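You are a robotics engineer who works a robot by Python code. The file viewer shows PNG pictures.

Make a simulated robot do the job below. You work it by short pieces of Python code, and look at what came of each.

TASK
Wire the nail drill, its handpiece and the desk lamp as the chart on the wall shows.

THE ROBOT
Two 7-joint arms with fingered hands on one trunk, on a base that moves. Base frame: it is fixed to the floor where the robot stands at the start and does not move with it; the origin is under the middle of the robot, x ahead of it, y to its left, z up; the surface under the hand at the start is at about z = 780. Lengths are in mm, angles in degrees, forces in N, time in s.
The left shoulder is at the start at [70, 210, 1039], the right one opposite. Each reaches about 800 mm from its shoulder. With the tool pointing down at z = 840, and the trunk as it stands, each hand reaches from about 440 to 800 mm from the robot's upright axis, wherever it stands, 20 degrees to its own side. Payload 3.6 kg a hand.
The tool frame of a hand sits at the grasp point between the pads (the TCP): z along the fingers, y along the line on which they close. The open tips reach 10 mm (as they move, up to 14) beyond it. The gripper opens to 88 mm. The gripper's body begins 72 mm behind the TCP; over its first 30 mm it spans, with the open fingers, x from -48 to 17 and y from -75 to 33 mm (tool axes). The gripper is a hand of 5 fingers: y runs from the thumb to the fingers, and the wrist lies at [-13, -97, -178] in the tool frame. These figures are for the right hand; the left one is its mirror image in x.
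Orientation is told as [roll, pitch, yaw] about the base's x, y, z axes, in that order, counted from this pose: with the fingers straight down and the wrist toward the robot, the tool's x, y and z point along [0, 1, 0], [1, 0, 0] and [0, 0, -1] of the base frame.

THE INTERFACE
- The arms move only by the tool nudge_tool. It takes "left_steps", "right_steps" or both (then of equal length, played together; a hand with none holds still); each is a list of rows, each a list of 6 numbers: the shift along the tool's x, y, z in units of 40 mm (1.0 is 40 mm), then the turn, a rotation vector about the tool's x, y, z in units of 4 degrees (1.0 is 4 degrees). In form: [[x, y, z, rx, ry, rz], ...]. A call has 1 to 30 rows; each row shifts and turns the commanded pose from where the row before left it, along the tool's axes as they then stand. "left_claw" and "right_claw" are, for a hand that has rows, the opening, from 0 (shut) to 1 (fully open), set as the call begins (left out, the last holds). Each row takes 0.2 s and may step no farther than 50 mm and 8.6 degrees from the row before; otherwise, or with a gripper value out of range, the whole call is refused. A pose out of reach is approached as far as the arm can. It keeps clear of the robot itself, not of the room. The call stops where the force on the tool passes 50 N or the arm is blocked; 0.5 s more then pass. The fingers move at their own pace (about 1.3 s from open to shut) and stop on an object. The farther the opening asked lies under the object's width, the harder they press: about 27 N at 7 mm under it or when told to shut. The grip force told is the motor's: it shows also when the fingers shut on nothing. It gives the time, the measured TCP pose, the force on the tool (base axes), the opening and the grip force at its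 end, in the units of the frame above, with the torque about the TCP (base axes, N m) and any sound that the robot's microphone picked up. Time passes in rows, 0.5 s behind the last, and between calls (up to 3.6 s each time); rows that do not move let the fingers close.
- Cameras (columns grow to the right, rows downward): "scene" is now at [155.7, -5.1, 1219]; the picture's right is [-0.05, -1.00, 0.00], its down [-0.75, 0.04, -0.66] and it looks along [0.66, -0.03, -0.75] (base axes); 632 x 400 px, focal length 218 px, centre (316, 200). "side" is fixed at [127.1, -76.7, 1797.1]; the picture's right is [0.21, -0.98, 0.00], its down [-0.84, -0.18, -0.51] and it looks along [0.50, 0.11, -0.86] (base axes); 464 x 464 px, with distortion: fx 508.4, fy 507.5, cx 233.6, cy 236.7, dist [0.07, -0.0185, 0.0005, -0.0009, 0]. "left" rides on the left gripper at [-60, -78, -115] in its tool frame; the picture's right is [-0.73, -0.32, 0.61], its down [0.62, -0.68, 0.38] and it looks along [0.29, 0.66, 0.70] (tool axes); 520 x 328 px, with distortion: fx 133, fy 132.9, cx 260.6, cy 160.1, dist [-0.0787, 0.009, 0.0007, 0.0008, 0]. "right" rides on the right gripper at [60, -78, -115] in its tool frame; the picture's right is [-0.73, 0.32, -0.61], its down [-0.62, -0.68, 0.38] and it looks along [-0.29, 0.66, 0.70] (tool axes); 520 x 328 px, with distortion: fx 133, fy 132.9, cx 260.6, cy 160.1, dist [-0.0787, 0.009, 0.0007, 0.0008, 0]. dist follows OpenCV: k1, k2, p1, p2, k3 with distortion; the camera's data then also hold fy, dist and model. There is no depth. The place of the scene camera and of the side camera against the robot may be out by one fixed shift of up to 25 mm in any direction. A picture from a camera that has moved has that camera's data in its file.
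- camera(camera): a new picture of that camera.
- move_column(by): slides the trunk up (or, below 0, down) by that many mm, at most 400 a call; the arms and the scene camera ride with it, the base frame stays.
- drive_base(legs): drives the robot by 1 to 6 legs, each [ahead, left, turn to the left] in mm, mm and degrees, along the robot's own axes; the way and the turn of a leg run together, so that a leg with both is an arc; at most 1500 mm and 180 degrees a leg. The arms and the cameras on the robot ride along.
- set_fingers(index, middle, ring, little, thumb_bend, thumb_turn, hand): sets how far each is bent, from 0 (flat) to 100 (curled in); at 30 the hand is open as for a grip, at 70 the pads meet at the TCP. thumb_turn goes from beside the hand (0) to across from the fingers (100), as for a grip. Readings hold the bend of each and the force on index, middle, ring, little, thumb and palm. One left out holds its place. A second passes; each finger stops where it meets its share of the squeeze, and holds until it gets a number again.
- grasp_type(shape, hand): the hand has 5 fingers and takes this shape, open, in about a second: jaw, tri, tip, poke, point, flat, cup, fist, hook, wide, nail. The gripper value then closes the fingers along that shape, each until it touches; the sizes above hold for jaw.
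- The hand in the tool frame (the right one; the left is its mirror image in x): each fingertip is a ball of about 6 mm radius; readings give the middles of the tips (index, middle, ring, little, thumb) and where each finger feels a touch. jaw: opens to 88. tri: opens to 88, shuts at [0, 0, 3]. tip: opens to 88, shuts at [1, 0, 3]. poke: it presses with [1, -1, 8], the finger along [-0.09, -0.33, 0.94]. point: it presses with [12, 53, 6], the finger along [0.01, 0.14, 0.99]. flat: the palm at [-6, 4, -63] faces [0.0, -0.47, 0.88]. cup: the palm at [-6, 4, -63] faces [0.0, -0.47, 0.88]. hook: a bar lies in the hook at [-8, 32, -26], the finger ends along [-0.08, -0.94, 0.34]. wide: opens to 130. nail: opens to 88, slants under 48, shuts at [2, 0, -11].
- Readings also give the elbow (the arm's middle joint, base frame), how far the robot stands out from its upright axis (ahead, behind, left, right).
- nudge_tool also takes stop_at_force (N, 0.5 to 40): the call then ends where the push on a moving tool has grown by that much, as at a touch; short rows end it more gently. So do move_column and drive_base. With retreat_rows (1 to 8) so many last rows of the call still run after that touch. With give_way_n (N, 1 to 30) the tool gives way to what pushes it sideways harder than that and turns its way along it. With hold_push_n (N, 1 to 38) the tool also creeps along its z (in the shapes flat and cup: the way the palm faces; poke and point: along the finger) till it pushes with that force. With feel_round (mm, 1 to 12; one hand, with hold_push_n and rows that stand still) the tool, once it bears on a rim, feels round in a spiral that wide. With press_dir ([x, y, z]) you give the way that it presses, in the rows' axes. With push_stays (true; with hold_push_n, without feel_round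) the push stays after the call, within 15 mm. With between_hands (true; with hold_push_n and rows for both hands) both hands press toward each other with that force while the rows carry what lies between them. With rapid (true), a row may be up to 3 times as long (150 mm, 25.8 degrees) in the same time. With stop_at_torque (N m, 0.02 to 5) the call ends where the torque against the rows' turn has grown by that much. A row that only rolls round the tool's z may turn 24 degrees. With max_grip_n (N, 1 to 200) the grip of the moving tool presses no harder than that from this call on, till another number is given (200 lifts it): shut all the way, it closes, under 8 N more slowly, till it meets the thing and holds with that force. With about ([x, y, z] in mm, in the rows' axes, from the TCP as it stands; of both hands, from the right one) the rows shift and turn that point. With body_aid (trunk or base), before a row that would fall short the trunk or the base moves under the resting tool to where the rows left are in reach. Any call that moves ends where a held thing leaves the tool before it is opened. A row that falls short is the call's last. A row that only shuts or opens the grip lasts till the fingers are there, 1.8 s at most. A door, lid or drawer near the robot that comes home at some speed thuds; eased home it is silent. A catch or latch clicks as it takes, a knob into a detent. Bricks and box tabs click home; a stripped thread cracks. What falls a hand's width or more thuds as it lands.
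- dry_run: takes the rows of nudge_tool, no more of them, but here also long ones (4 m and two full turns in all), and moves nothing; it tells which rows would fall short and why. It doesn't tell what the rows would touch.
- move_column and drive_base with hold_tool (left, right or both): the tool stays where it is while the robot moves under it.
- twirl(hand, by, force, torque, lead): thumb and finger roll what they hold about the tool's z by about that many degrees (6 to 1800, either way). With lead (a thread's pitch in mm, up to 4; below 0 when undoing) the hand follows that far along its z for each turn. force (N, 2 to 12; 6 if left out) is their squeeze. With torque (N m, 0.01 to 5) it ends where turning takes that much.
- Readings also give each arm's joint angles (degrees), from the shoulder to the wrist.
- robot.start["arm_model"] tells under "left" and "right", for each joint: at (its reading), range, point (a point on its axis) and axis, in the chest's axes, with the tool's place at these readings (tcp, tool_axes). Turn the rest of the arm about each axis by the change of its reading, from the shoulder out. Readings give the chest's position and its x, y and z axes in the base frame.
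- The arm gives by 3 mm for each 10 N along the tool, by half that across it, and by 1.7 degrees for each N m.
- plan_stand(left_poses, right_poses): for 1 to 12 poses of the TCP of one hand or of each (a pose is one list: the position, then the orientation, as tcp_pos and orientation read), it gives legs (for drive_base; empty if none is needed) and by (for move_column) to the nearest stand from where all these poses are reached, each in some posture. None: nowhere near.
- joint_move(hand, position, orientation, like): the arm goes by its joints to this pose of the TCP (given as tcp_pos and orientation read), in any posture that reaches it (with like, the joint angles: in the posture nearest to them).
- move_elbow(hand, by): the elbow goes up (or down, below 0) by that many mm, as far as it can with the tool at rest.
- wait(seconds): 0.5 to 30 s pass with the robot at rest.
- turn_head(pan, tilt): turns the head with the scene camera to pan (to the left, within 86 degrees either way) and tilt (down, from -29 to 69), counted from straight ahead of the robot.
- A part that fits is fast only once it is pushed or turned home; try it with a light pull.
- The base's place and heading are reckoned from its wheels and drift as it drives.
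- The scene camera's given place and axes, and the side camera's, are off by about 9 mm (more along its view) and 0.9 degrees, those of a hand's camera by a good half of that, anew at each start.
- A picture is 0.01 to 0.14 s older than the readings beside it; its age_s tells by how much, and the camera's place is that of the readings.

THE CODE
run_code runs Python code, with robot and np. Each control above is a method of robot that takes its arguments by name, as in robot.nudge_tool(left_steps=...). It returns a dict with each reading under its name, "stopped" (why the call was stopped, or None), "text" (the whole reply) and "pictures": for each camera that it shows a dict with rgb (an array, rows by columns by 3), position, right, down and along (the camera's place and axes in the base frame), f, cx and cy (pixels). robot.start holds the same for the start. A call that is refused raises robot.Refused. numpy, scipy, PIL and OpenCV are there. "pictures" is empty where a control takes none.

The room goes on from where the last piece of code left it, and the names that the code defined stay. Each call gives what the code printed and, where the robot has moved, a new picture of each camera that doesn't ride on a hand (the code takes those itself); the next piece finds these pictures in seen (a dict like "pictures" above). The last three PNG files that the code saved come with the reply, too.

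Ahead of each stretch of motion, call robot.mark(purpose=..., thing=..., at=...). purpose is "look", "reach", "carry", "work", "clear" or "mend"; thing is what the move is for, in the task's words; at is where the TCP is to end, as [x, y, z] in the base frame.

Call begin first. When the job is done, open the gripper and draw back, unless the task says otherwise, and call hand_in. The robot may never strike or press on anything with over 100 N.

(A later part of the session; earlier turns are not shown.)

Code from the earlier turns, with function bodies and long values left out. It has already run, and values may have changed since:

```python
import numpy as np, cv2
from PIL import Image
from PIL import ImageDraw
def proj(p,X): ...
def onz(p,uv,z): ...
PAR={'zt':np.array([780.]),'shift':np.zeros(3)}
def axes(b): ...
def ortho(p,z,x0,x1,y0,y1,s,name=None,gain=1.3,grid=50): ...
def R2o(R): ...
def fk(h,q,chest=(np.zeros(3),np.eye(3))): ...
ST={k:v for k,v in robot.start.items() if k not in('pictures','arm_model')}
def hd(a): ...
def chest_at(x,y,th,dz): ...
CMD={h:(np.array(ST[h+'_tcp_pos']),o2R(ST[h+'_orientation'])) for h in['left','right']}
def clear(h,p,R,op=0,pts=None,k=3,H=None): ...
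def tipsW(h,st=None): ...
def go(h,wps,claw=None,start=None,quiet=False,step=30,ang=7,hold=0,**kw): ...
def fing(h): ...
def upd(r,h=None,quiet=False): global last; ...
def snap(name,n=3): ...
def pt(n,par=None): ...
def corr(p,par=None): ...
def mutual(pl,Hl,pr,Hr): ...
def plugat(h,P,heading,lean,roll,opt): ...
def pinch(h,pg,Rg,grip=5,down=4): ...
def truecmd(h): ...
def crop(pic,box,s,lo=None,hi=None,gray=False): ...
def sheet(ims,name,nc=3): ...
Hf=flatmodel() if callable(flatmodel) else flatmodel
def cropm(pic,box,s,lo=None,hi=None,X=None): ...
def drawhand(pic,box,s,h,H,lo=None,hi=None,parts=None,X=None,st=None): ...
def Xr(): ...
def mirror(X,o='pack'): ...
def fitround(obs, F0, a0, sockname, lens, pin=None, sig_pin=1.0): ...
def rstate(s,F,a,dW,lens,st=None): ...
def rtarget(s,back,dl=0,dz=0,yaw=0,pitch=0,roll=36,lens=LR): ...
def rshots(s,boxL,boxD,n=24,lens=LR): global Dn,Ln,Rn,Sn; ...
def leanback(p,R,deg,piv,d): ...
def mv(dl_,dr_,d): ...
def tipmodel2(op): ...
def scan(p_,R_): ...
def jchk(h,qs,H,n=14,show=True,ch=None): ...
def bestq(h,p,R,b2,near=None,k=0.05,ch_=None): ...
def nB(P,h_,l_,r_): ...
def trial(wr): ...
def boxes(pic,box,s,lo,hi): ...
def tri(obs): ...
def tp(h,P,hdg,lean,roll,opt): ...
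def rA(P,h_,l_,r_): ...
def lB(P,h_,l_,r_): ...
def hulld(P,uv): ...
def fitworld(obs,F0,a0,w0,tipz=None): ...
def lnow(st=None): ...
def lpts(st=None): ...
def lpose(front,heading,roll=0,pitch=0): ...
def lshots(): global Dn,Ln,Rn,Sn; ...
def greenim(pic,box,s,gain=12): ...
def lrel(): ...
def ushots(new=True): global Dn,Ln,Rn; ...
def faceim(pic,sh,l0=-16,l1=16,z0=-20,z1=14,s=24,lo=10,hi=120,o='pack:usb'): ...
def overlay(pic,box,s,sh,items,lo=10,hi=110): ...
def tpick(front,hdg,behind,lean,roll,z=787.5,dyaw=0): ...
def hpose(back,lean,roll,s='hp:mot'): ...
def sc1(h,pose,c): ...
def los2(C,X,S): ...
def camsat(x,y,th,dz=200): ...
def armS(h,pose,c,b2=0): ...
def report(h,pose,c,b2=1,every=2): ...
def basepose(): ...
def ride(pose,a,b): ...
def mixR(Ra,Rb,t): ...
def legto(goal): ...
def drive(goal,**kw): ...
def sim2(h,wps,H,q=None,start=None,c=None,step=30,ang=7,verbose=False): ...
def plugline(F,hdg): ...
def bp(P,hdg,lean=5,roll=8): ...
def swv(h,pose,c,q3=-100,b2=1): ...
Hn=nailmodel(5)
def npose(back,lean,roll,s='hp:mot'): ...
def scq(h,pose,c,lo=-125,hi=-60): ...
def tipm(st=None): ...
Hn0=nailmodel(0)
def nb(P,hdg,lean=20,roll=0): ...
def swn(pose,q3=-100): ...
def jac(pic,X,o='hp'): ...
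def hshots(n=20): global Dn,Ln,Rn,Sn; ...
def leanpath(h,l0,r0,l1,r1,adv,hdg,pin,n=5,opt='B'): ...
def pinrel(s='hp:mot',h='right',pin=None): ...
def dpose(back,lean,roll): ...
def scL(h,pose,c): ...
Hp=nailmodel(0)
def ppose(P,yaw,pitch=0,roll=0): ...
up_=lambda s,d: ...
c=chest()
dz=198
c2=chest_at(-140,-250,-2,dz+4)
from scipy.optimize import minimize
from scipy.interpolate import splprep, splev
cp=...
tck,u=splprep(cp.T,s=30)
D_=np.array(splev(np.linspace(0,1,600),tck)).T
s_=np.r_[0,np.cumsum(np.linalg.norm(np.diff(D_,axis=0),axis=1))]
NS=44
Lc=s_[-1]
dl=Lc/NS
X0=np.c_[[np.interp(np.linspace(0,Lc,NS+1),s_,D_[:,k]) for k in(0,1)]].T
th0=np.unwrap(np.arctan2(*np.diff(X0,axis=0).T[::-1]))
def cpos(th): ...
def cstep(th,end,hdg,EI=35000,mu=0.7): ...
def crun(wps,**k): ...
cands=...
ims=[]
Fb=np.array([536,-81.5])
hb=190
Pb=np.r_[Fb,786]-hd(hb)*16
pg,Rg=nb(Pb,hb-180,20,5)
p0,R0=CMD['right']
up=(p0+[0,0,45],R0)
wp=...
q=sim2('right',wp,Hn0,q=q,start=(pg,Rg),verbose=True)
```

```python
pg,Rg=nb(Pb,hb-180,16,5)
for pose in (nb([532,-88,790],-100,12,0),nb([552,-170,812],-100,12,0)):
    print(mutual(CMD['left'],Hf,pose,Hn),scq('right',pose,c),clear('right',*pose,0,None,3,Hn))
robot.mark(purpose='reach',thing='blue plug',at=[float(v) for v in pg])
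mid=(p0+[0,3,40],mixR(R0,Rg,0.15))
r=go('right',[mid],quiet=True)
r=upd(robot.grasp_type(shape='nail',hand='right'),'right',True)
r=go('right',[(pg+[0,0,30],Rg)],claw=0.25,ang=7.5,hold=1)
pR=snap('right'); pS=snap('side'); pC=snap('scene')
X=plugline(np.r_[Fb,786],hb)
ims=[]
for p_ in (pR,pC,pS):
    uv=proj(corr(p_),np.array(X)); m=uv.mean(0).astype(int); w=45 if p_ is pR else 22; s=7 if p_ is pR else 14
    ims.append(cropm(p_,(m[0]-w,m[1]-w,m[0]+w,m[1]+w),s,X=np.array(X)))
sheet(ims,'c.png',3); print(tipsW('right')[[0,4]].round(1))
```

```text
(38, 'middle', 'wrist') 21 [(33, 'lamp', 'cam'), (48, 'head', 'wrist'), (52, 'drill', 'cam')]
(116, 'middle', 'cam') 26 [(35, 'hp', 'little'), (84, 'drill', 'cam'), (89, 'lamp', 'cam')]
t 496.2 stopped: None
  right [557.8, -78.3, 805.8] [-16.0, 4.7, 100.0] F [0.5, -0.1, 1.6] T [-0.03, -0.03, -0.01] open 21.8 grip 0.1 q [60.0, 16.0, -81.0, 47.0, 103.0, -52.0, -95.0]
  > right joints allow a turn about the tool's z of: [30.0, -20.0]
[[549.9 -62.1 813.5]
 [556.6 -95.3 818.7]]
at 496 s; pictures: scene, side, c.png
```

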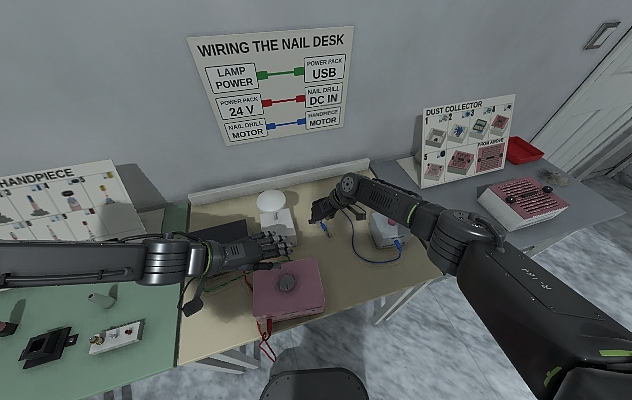

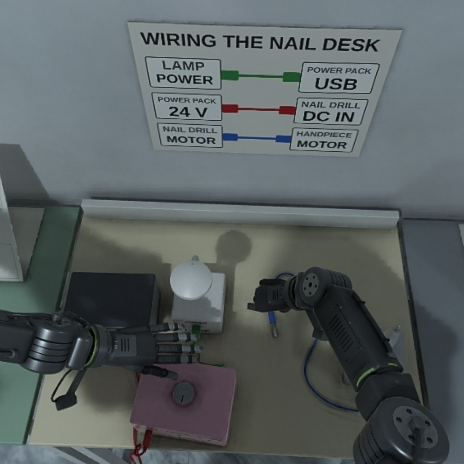

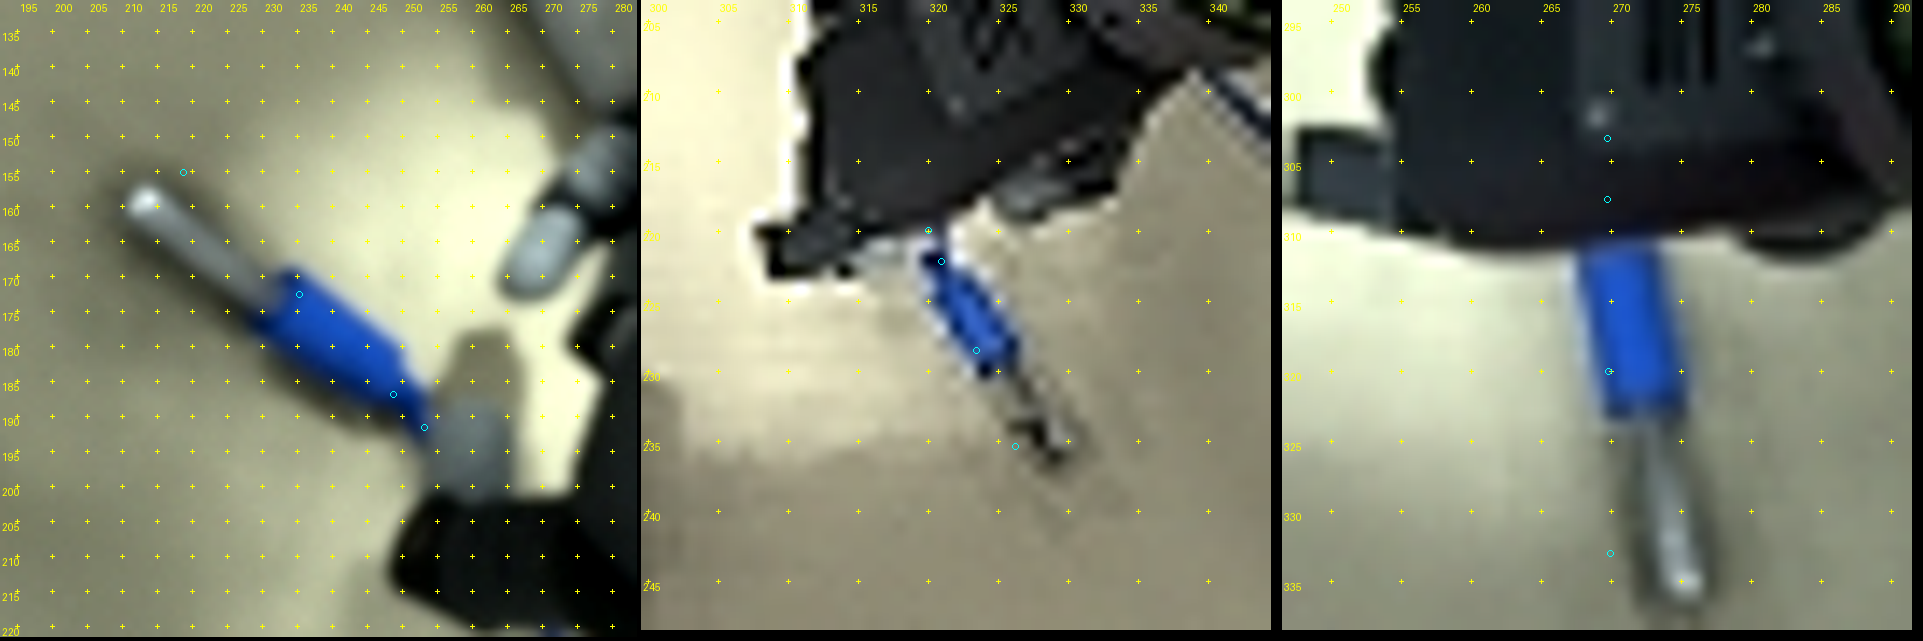

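```python
for p_,uvs in ((pR,[(211,159),(231.5,173),(247,184.5)]),(pS,[(275.3,335.5),(272.4,322.3)]),(pC,[(329.7,235.7),(325,228.7),(321,222.7)])):
    Q=np.array([onz(corr(p_),uv,786) for uv in uvs]); d=Q[0]-Q[-1]; print(Q.round(1).tolist(),np.degrees(np.arctan2(d[1],d[0])).round(1))
for hdg in (15,20,23):
    print(hdg,[(lean,roll,scq('right',nb([548,-81,786],hdg,lean,roll),c)) for lean,roll in((16,5),(20,8),(22,10))])
```

```text
[[506.1, -96.6, 786.0], [533.0, -85.9, 786.0], [558.8, -76.9, 786.0]] -159.5
[[505.0, -98.2, 786.0], [532.1, -87.6, 786.0]] -158.6
[[505.2, -97.7, 786.0], [534.6, -86.6, 786.0], [560.9, -76.6, 786.0]] -159.3
15 [(16, 5, 31), (20, 8, 37), (22, 10, 38)]
20 [(16, 5, 23), (20, 8, 34), (22, 10, 36)]
23 [(16, 5, 10), (20, 8, 32), (22, 10, 35)]
at 496 s; pictures: none, as the robot has not moved
```

```python
Fb=np.array([533,-86.3]); hb=200.5
Pb=np.r_[Fb,786]-hd(hb)*17
pg,Rg=nb(Pb,hb-180,20,6)
robot.mark(purpose='reach',thing='blue plug',at=[float(v) for v in pg])
r=go('right',[(pg+[0,0,12],Rg,10,5)],quiet=True)
print(tipsW('right')[[0,4]].round(1), Pb.round(1))
ok=pinch('right',pg,Rg,grip=5,down=5)
pR=snap('right'); X=plugline(np.r_[Fb,786],hb)
cropm(pR,(215,140,305,230),8,X=np.array(X)).save('c.png')
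```

```text
[[544.4 -63.9 795.1]
 [556.8 -95.3 801. ]] [548.9 -80.3 786. ]
t 499.0 stopped: stopped in row 5 (right hand): the force on the tool changed by as much as was asked; the commanded pose now lies on the row's line, as far along as the tool got
  right [556.5, -78.7, 780.0] [-19.8, 5.8, 110.4] F [-1.3, 0.7, 1.5] T [0.01, 0.01, -0.01] open 22.0 grip 0.1 q [58.0, 11.0, -77.0, 36.0, 105.0, -55.0, -115.0]
  > right joints allow a turn about the tool's z of: [40.0, -10.0]
  > stopped in row 5 (right hand): the force on the tool changed by as much as was asked; the commanded pose now lies on the row's line, as far along as the tool got
[[545.2 -64.3 787. ]
 [557.6 -95.7 792.9]] [1.5, 0.1, 0.0, 0.0, 0.1, 0.0]
t 501.9 stopped: None
  right [555.9, -78.7, 777.2] [-19.9, 5.9, 110.4] F [1.9, 0.4, 3.4] T [-0.01, 0.02, -0.06] open 9.1 grip 5.0 q [57.0, 11.0, -77.0, 36.0, 105.0, -55.0, -115.0]
  > right joints allow a turn about the tool's z of: [40.0, -10.0]
  tips [[2.7, 8.4, -11.4], [1.6, -13.2, -11.5]] ff [6.5, 0.0, 0.0, 0.1, 4.4, 0.0] touch [[3.9, 7.0, -7.7], None, None, None, [2.2, -8.5, -11.3]]
[[546.6 -72.2 786.1]
 [555.  -91.9 788.8]]
at 502 s; pictures: scene, side, c.png
```

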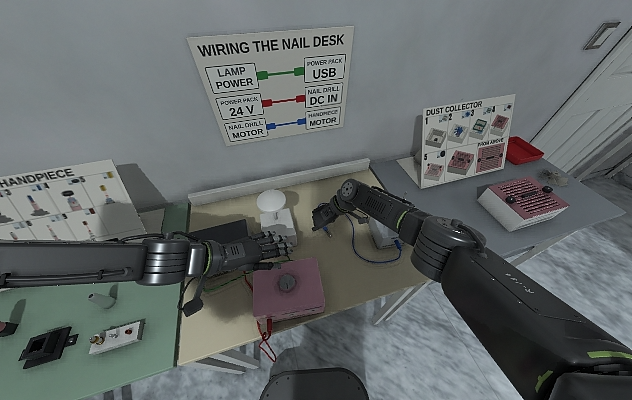

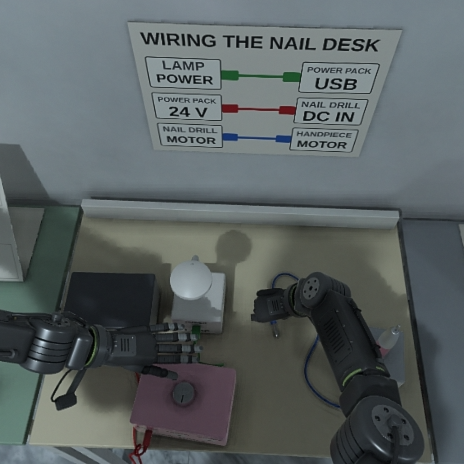

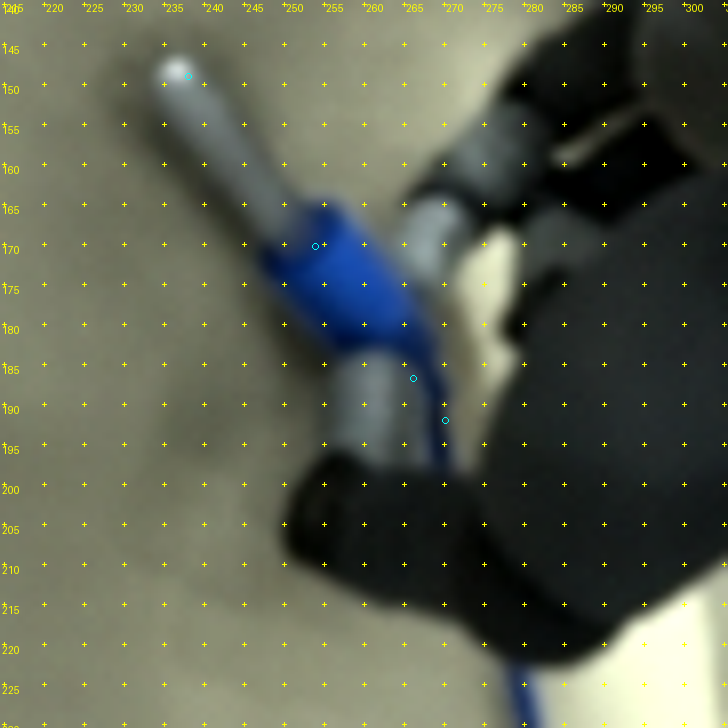

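```python
CMD['right']=(truecmd('right'),CMD['right'][1]); p0,R0=CMD['right']
robot.mark(purpose='carry',thing='blue plug',at=[533,-95,778])
r=go('right',[(p0+[0,0,24],R0,7,5)],max_grip_n=6); fing('right')
if ST['right_opening']>7 if 'right_opening' in ST else True:
    w1=nb([556,-135,815],-45,18,2); w2=nb([550,-168,812],-100,15,0); w3=nb([540,-120,802],-100,15,0)
    r=go('right',[(*w1,16,6),(*w2,16,6),(*w3,14,6)],max_grip_n=6); fing('right')
pR=snap('right'); pS=snap('side'); pC=snap('scene')
a=ortho(corr(pS),786,330,720,-330,60,2,None,1.3,50); b=ortho(corr(pC),786,330,720,-330,60,2,None,1.3,50)
sheet([a,b],'o.png',2); Image.fromarray(pR['rgb']).resize((1040,656),Image.BICUBIC).save('h.png')
```

```text
t 503.2 stopped: None
  right [555.1, -78.5, 803.2] [-19.8, 5.9, 110.4] F [-0.3, -0.1, 0.5] T [-0.02, 0.0, 0.02] open 6.3 grip 5.9 q [59.0, 15.0, -78.0, 45.0, 103.0, -55.0, -109.0]
  > right joints allow a turn about the tool's z of: [40.0, -20.0]
  tips [[2.7, 7.4, -9.4], [1.6, -13.2, -11.5]] ff [5.3, 0.1, 0.0, 0.0, 5.4, 0.0] touch [[2.1, 4.1, -8.7], None, None, None, [2.1, -8.0, -10.0]]
at 503 s; pictures: scene, side, o.png, h.png
```

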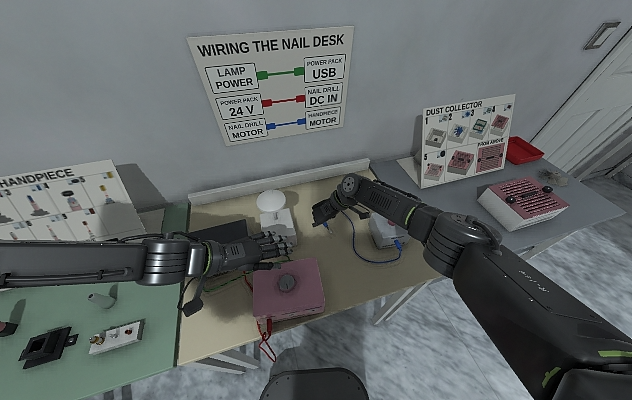

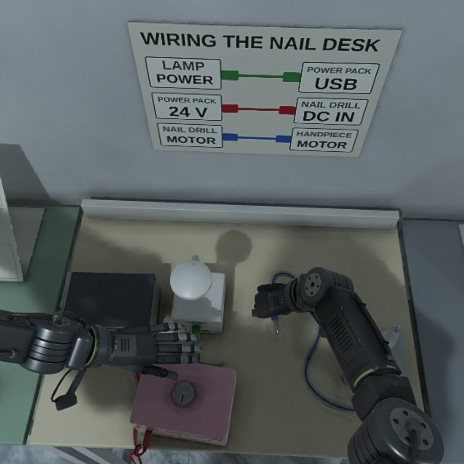

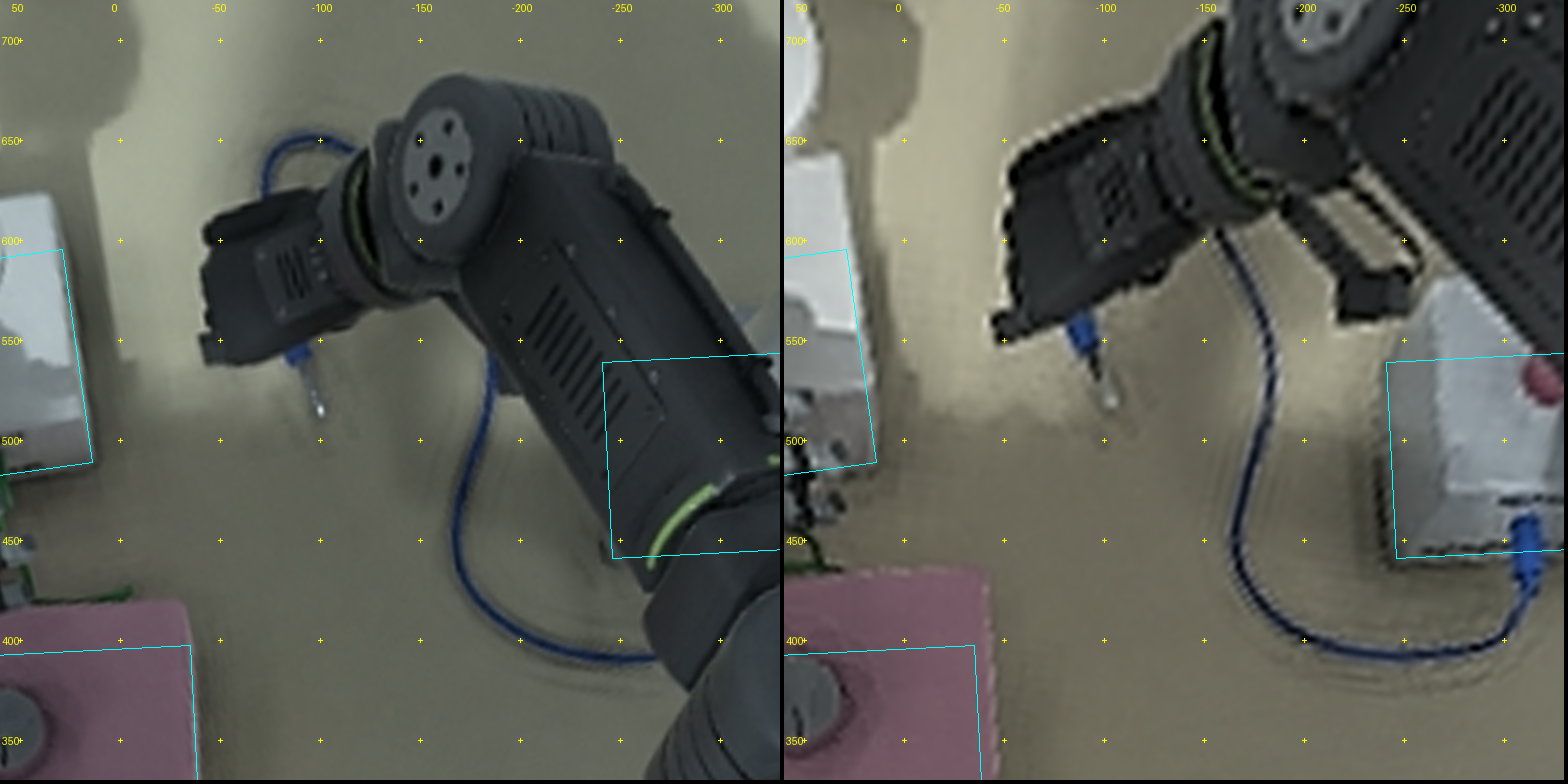

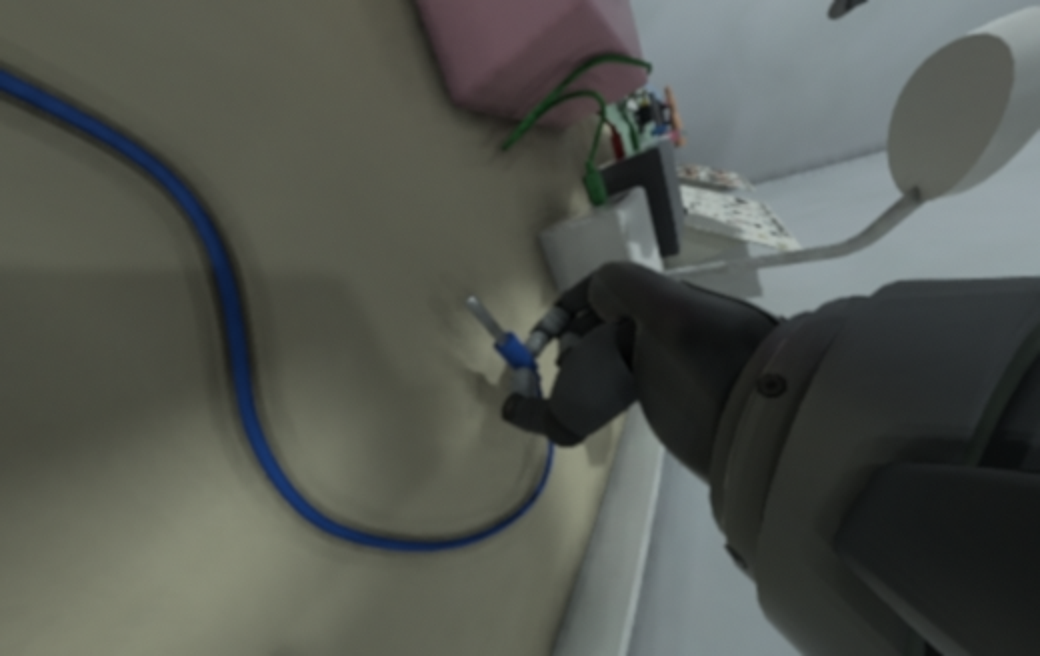

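```python
w1=nb([556,-135,815],-45,18,2); w2=nb([550,-168,812],-100,16,0); w3=nb([540,-120,802],-100,16,0)
r=go('right',[(*w1,16,6),(*w2,16,6),(*w3,14,6)],max_grip_n=6); fing('right')
pR=snap('right'); pS=snap('side'); pC=snap('scene')
a=ortho(corr(pS),786,330,720,-330,60,2,None,1.3,50); b=ortho(corr(pC),786,330,720,-330,60,2,None,1.3,50)
sheet([a,b],'o.png',2); Image.fromarray(pR['rgb']).resize((1040,656),Image.BICUBIC).save('h.png')
```

```text
t 508.7 stopped: None
  right [539.8, -124.3, 791.1] [-16.1, 0.0, -9.8] F [0.2, -0.2, -0.2] T [0.04, 0.03, -0.03] open 7.3 grip 6.0 q [45.0, 15.0, -70.0, 70.0, 7.0, -74.0, 60.0]
  > right joints allow a turn about the tool's z of: [10.0, -100.0]
  tips [[3.1, 8.5, -10.3], [1.6, -13.2, -11.5]] ff [5.4, 0.1, 0.1, 0.0, 5.5, 0.0] touch [[3.2, 5.1, -9.8], None, None, None, [2.5, -8.2, -10.4]]
at 509 s; pictures: scene, side, o.png, h.png
```

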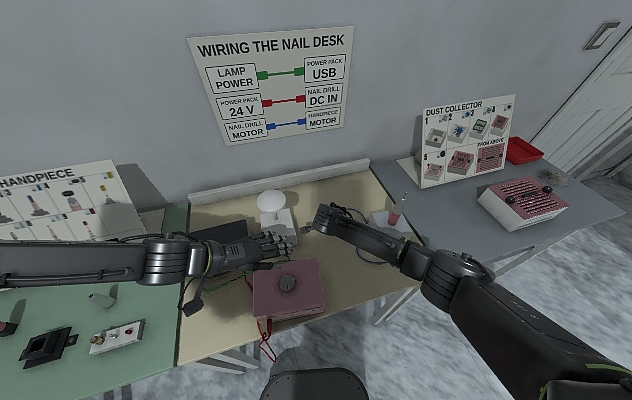

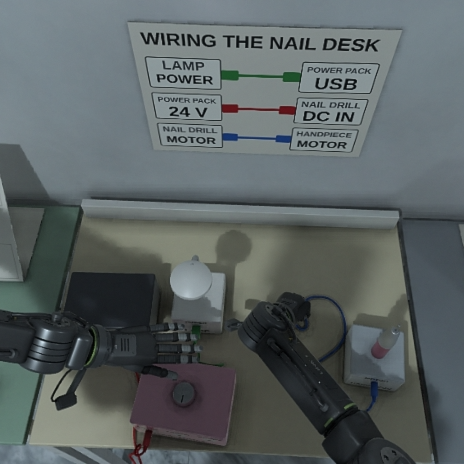

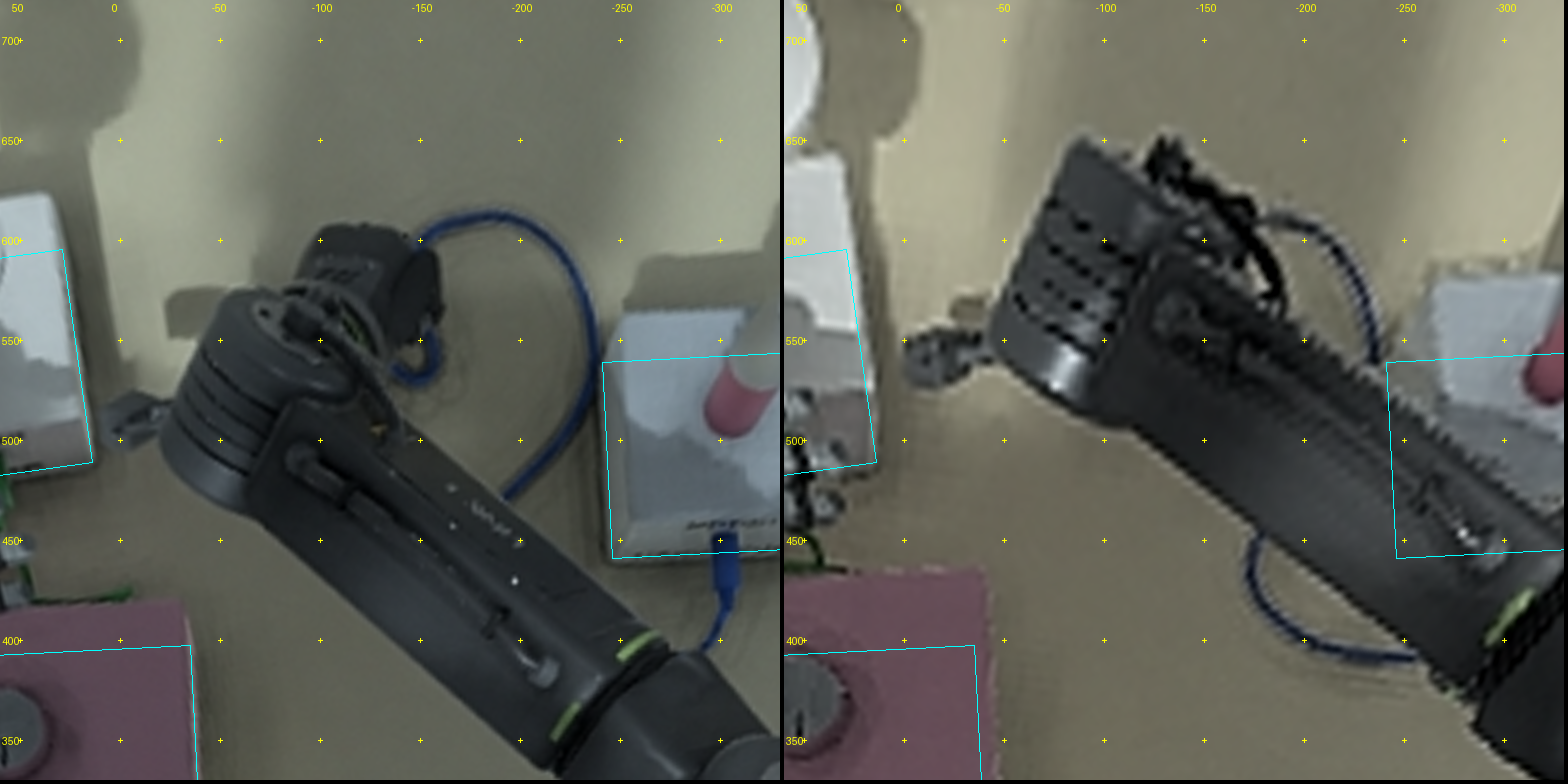

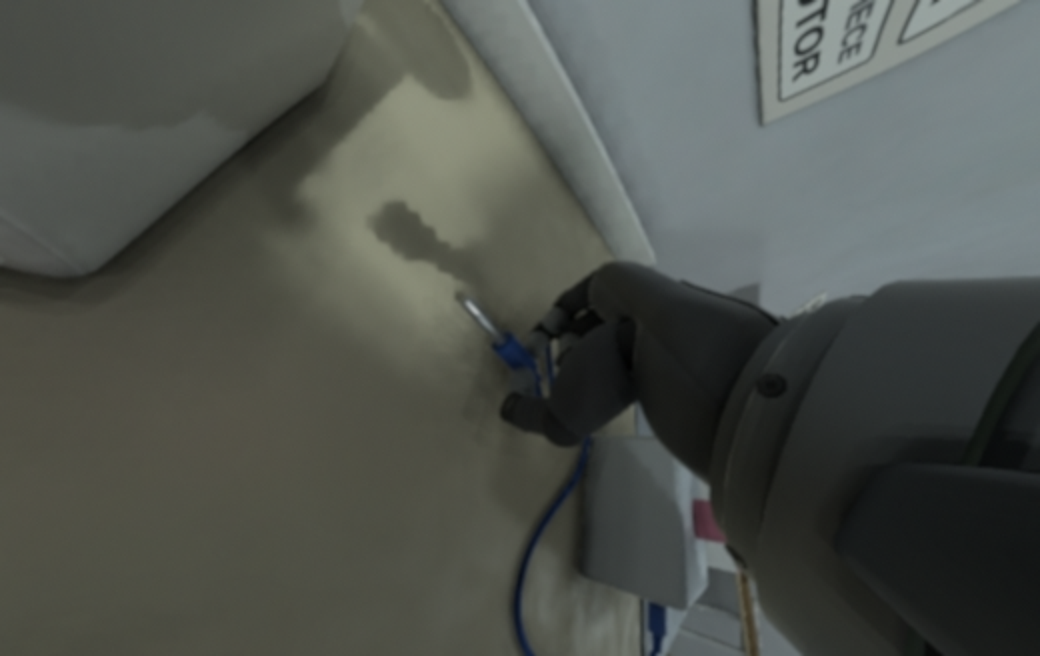

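```python
obs=np.array([(391,-250),(400,-200),(440,-172),(470,-192),(500,-222),(540,-237),(580,-228),(605,-205),(612,-183),(600,-152),(550,-158),(530,-150)],float)
def cgo(th,a,wps,**k):
    off=2*np.pi*round((th0[-1]-np.radians(190))/2/np.pi); a=np.array(a,float)
    for b in wps:
        b=np.array(b,float); n=int(max(np.linalg.norm(b[:2]-a[:2])/5,abs(b[2]-a[2])/5))+1
        for t in np.arange(1,n+1)/n:
            p=a+(b-a)*t; th=cstep(th,p[:2]-20*hd(p[2])[:2],np.radians(p[2])+off,**k)
        a=b
    return th,a,dl/(np.radians(a[2])+off-th[-1])
def cdraw(th,a,txt):
    im=Image.new('RGB',(450,400),'white'); d=ImageDraw.Draw(im); T_=lambda p:(100-p[1],730-p[0])
    for o in['lamp','drill','hp']: d.line([T_(pt(o+'.b'+k)) for k in['FL','FR','BR','BL','FL']],fill='gray')
    for o in obs: x,y=T_(o); d.ellipse([x-3,y-3,x+3,y+3],outline='green')
    d.line([T_(p) for p in cpos(th)],fill='blue',width=3); d.line([T_(a[:2]-20*hd(a[2])[:2]),T_(a[:2]+45*hd(a[2])[:2])],fill='red',width=6); d.text((5,5),txt,fill='black'); return im
ims=[];TH={}
for EI in (80000,200000,500000,1200000):
    th,a,Rr=cgo(th0.copy(),(551,-79,190),[(549,-80,200),(556,-135,135),(550,-168,80),(540,-120,80)],EI=EI); TH[EI]=th; ims.append(cdraw(th,a,'EI %d R %.0f'%(EI,Rr)))
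sheet(ims,'cab.png',4)
for P in ([540,-80,786],[540,-62,786],[570,-75,786],[570,-60,786],[600,-80,786],[620,-70,786]):
    print(P,[(lean,scq('right',nb(P,-100,lean,0),c),clear('right',*nb(P,-100,lean,0),0,fk('right',np.array(swn(nb(P,-100,lean,0),-72)),c)[2],2,Hn),mutual(CMD['left'],Hf,nb(P,-100,lean,0),Hn)[0]) for lean in(14,6)])
```

```text
[540, -80, 786] [(14, 21, [(22, 'lamp', 'cam'), (35, 'head', 'wrist')], 32), (6, 26, [(34, 'lamp', 'cam'), (55, 'drill', 'wrist')], 48)]
[540, -62, 786] [(14, 21, [(21, 'lamp', 'cam'), (22, 'head', 'wrist')], 19), (6, 26, [(33, 'lamp', 'cam'), (40, 'head', 'wrist')], 33)]
[570, -75, 786] [(14, 24, [(18, 'lamp', 'cam'), (24, 'head', 'wrist')], 48), (6, 29, [(29, 'lamp', 'cam'), (44, 'head', 'wrist')], 62)]
[570, -60, 786] [(14, 21, [(6, 'head', 'forearm'), (18, 'lamp', 'cam')], 37), (6, 28, [(29, 'lamp', 'cam'), (30, 'head', 'wrist')], 51)]
[600, -80, 786] [(14, 21, [(18, 'lamp', 'cam'), (29, 'head', 'wrist')], 73), (6, 27, [(31, 'lamp', 'cam'), (47, 'stem', 'cam')], 85)]
Traceback (most recent call last):
  File "code305", line 20, in <module>
    print(P,[(lean,scq('right',nb(P,-100,lean,0),c),clear('right',*nb(P,-100,lean,0),0,fk('right',np.array(swn(nb(P,-100,lean,0),-72)),c)[2],2,Hn),mutual(CMD['left'],Hf,nb(P,-100,lean,0),Hn)[0]) for lean in(14,6)])
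                                                                                                           ~~~^^^^^^^^^^^^^^^^^^^^^^^
  File "code276", line 4, in swn
    sc,(Q,S_,E)=evalpose('right',*pose,c); i=np.abs(Q[1,1,:,2]-q3).argmin(); return Q[1,1,i].round().astype(int).tolist()
       ^^^^^^^^
TypeError: cannot unpack non-iterable NoneType object
at 509 s; pictures: cab.png
```

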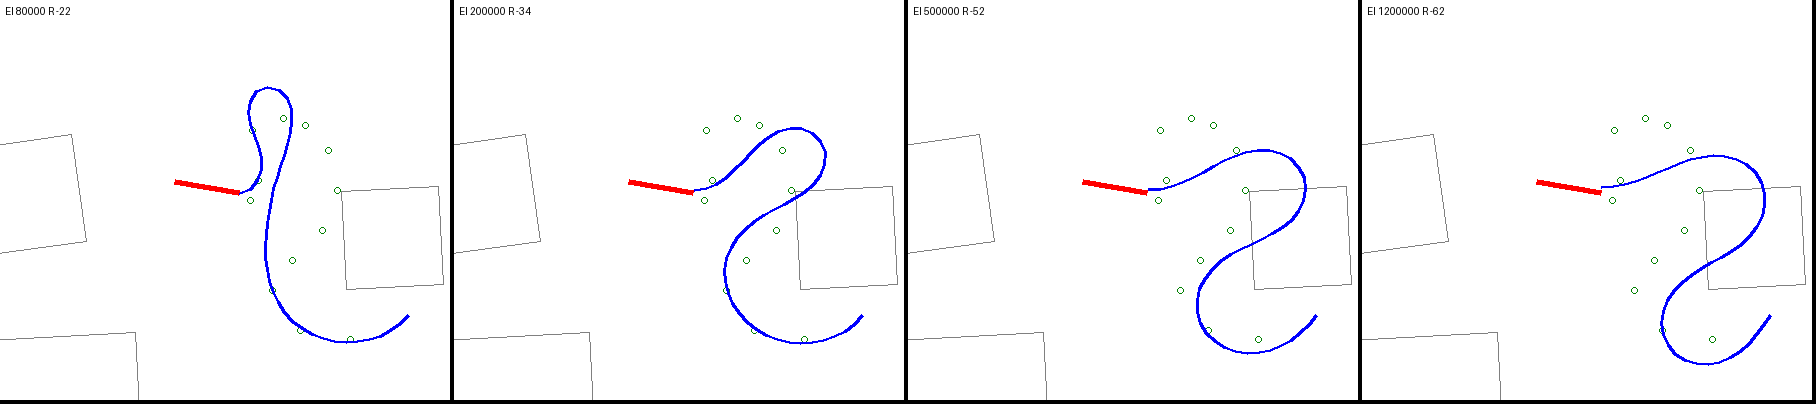

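```python
HPc=np.array([pt('hp.b'+k)[:2] for k in['FL','FR','BR','BL']]); hc=HPc.mean(0); fh,lh=[v[:2] for v in axes(PAR['hp'])]; hw=np.abs((HPc-hc)@np.c_[fh,lh]).mean(0)+2
def cstep(th,end,hdg,EI=35000,mu=0.7,free=False):
    Xp=cpos(th); wt=np.ones(NS+1)*mu*dl; wt[:5]*=0.2
    def f(t):
        X=cpos(t); d=np.diff(np.r_[th0[0],t,t[-1] if free else hdg]); E=EI/dl/2*(d**2).sum(); g=EI/dl*(d[:-1]-d[1:])
        dx=X-Xp; n=np.sqrt((dx**2).sum(1)+0.02); E+=(wt*n).sum(); G=wt[:,None]*dx/n[:,None]
        U=(X-hc)@np.c_[fh,lh]; pen=hw-np.abs(U); k=pen.argmin(1); pm=np.maximum(pen.min(1),0); E+=(10*pm**2).sum(); G-=(20*pm*np.sign(U[np.arange(len(U)),k]))[:,None]*np.array([fh,lh])[k]
        e=X[-1]-end; E+=100*(e@e); G[-1]+=200*e
        S=np.cumsum(G[:0:-1],0)[::-1]; g=g+dl*(-np.sin(t)*S[:,0]+np.cos(t)*S[:,1]); return E,g
    return minimize(f,th,jac=True,method='L-BFGS-B',options=dict(maxiter=1500)).x
ims=[];TH={}
for EI in (120000,250000):
    th,a,Rr=cgo(th0.copy(),(551,-79,190),[(549,-80,200),(556,-135,135),(550,-168,80),(540,-120,80)],EI=EI); TH[EI]=th; ims.append(cdraw(th,a,'EI %d R %.0f'%(EI,Rr)))
    for w_ in ([(540,-65,80)],[(570,-70,80)],[(600,-80,80)]):
        t2,a2,R2=cgo(th,a,w_,EI=EI); t3=cstep(t2,a2[:2]-20*hd(a2[2])[:2],0,EI=EI,free=True); ims.append(cdraw(t2,a2,str(w_)+' R %.0f free hdg %.0f'%(R2,np.degrees(t3[-1]))))
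sheet(ims,'cab.png',4)
crop(pS,(270,285,350,345),12).save('c.png')
```

```text
at 509 s; pictures: cab.png, c.png
```

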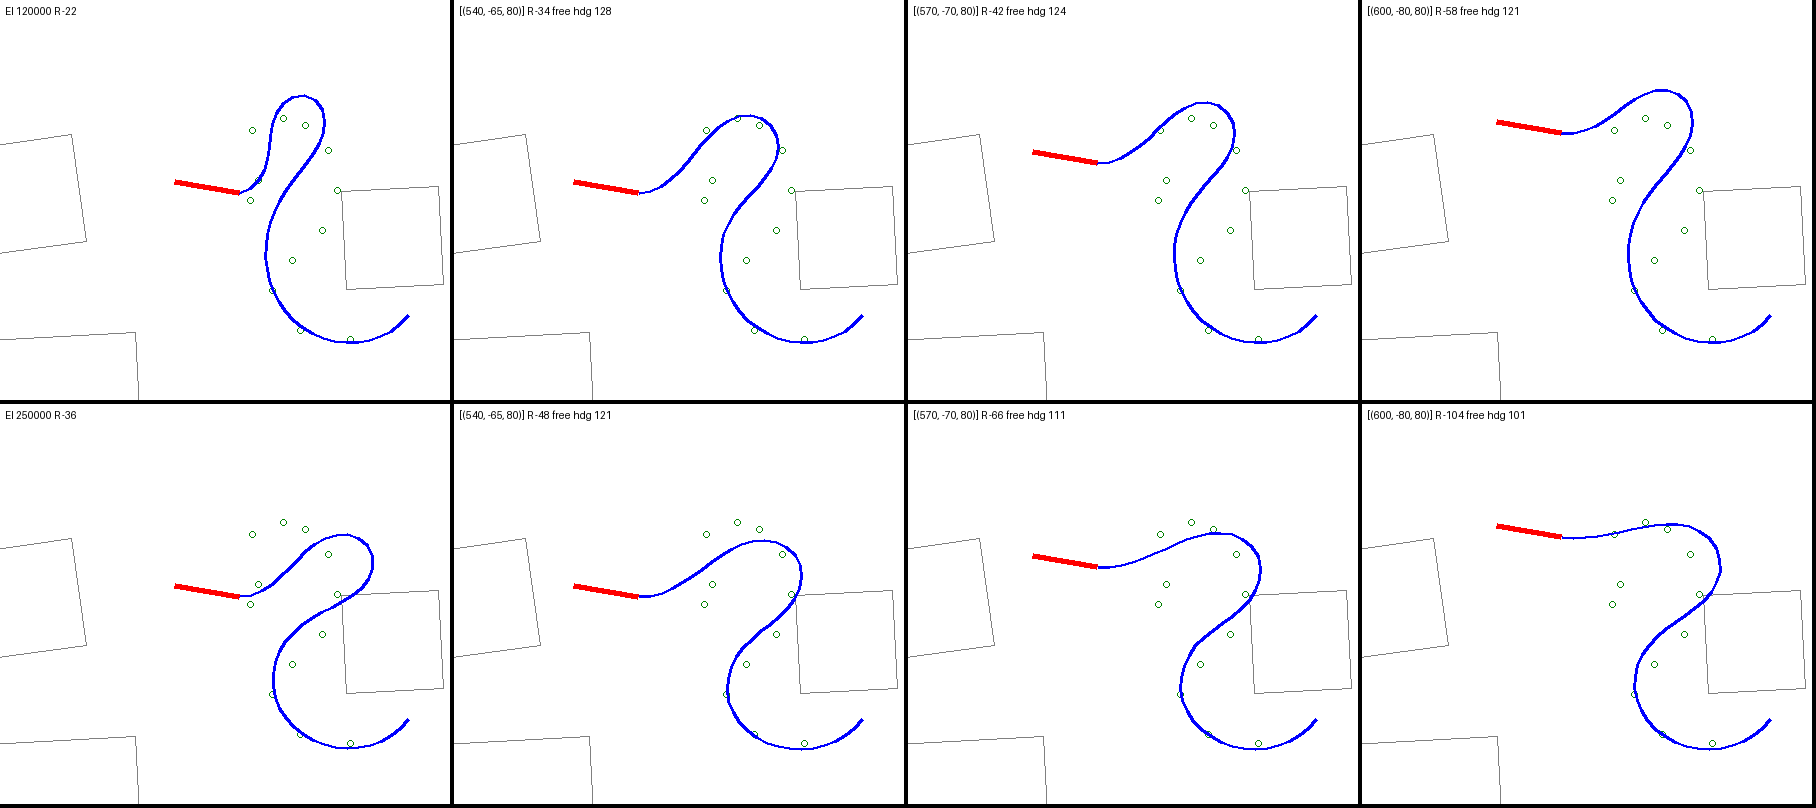

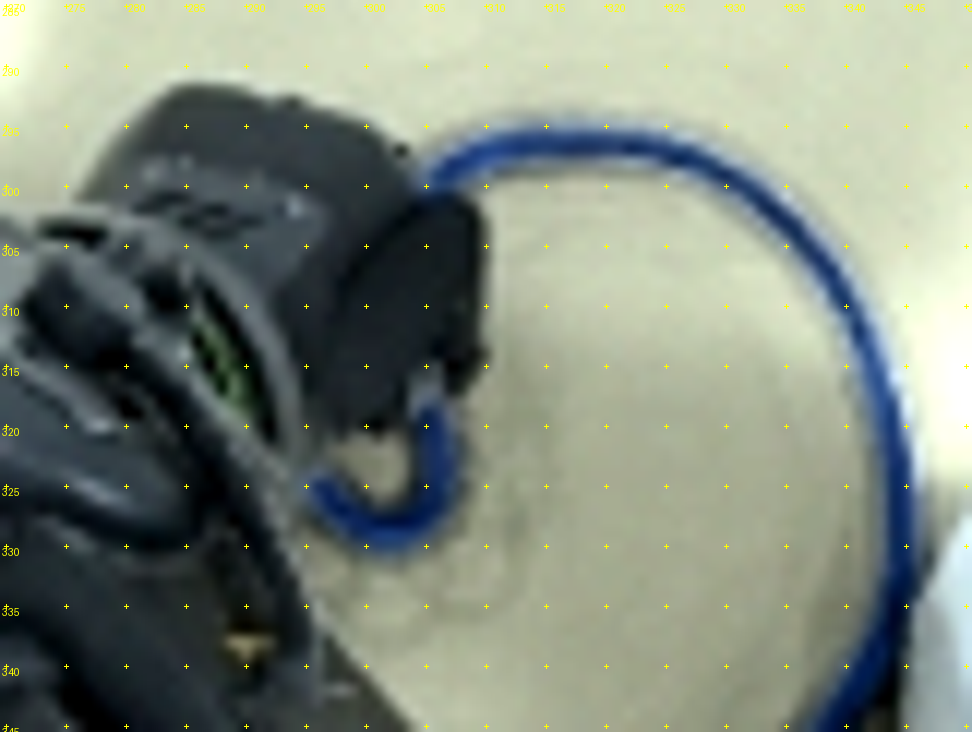

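```python
w4=nb([578,-76,794],-100,11,0)
q=sim2('right',[(*w4,14,6)],Hn0)
robot.mark(purpose='carry',thing='blue plug',at=[float(v) for v in w4[0]])
r=go('right',[(*w4,14,6)],max_grip_n=6); fing('right')
pR=snap('right'); pS=snap('side'); pC=snap('scene')
a=ortho(corr(pS),786,430,720,-300,60,2.5,None,1.3,50); b=ortho(corr(pC),786,430,720,-300,60,2.5,None,1.3,50)
sheet([a,b],'o.png',2); crop(pR,(200,120,330,270),6).save('h.png')
```

```text
n 5 min clear ((28, 'head', 'wrist'), [577, -81, 783]) min margin (9, [45, 13, -69, 67, 7, -72, 60]) end [48, 4, -68, 52, 8, -64, 60]
t 510.3 stopped: None
  right [575.9, -79.0, 781.9] [-11.4, 0.1, -10.0] F [0.7, -0.2, -0.9] T [-0.01, 0.01, 0.02] open 7.3 grip 6.0 q [48.0, 4.0, -68.0, 53.0, 8.0, -65.0, 60.0]
  > right joints allow a turn about the tool's z of: [30.0, -70.0]
  tips [[2.8, 7.0, -10.3], [2.6, -12.5, -12.0]] ff [5.2, 0.0, 0.0, 0.0, 5.1, 0.1] touch [[3.2, 3.4, -9.9], None, None, None, [3.2, -8.5, -10.3]]
at 510 s; pictures: scene, side, o.png, h.png
```

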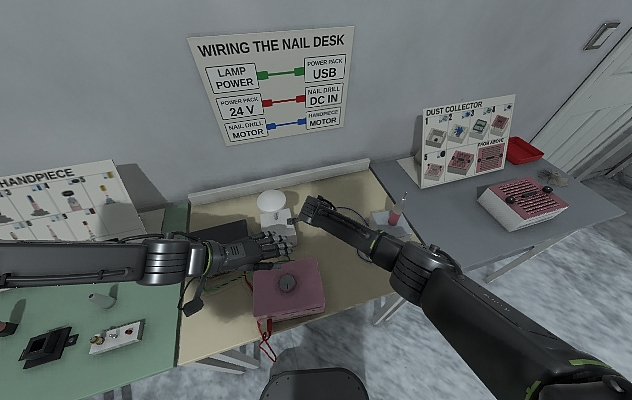

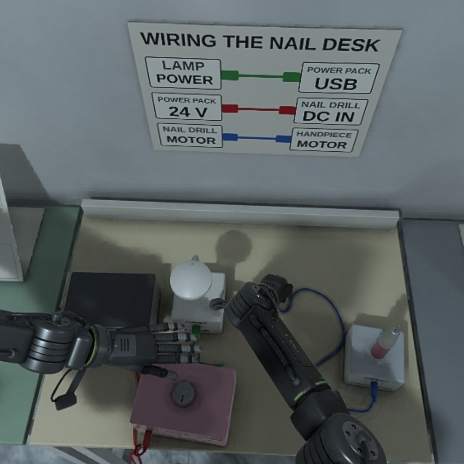

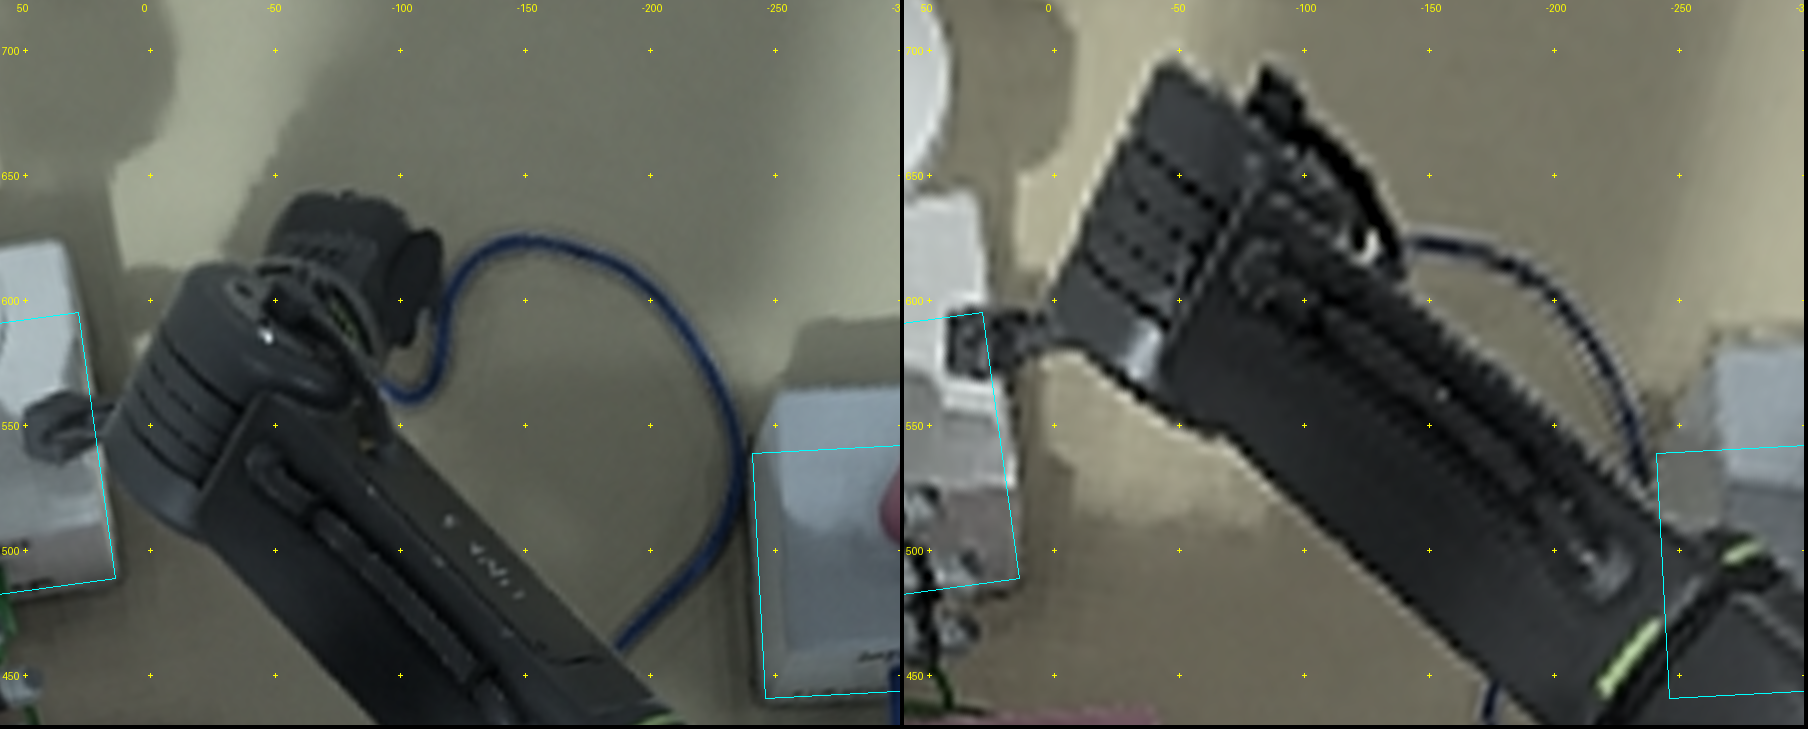

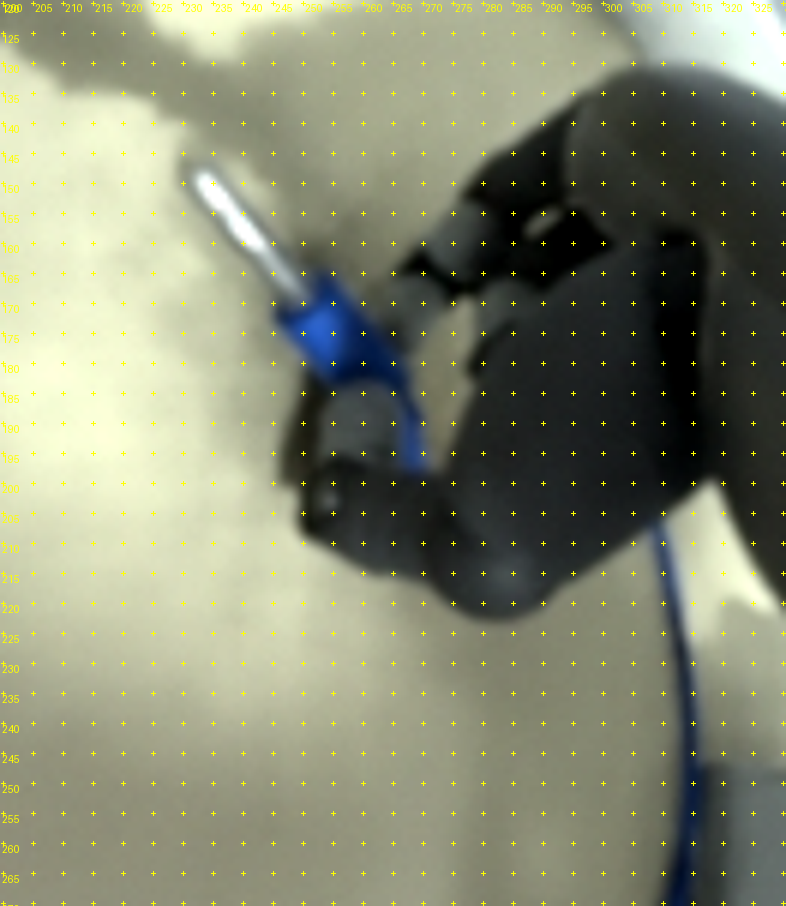

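```python
ins=[dpose(70,25,15),dpose(45,28,15),dpose(35,45,22),dpose(19,45,22)]
def standscore(st,P,ph):
    c_=chest_at(*st); a=max(scL('left',plugat('left',P,ph,lean,roll,'B'),c_) for lean,roll in((20,0),(25,8)))
    return a
import itertools,time
t0=time.time(); res=[]
for x,y,th,dz_ in itertools.product((-110,-140,-170),(-200,-250,-300),(-10,0,10),(202,120)):
    c_=chest_at(x,y,th,dz_); m=min(scL('left',p_,c_) for p_ in (ins[0],ins[2],ins[3]))
    if m>12: res.append((m,standscore((x,y,th,dz_),[578,-76,786],85),standscore((x,y,th,dz_),[545,-85,786],85),(x,y,th,dz_)))
res.sort(key=lambda r:-min(r[0],r[2])); print(time.time()-t0)
for r_ in res[:12]: print(r_)
print(sorted(res,key=lambda r:-min(r[0],r[1]))[:5])
```

```text
1.9012713432312012
(25, -99, 33, (-170, -300, -10, 202))
(24, -99, 27, (-140, -300, 0, 202))
(21, -99, 21, (-140, -250, 0, 202))
(21, -99, 30, (-170, -250, -10, 202))
(20, 24, 39, (-110, -300, 0, 202))
(19, -99, 19, (-170, -200, -10, 202))
(17, 28, 37, (-140, -250, -10, 202))
(17, -99, 25, (-140, -300, 10, 120))
(16, 17, 36, (-110, -250, 0, 202))
(16, -99, 36, (-170, -300, 0, 120))
(15, -99, 30, (-110, -200, 0, 202))
(24, -99, 14, (-110, -300, 10, 202))
[(20, 24, 39, (-110, -300, 0, 202)), (17, 28, 37, (-140, -250, -10, 202)), (16, 17, 36, (-110, -250, 0, 202)), (14, 16, 35, (-140, -200, -10, 202)), (13, 38, 33, (-110, -250, -10, 202))]
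at 510 s; pictures: none, as the robot has not moved
```

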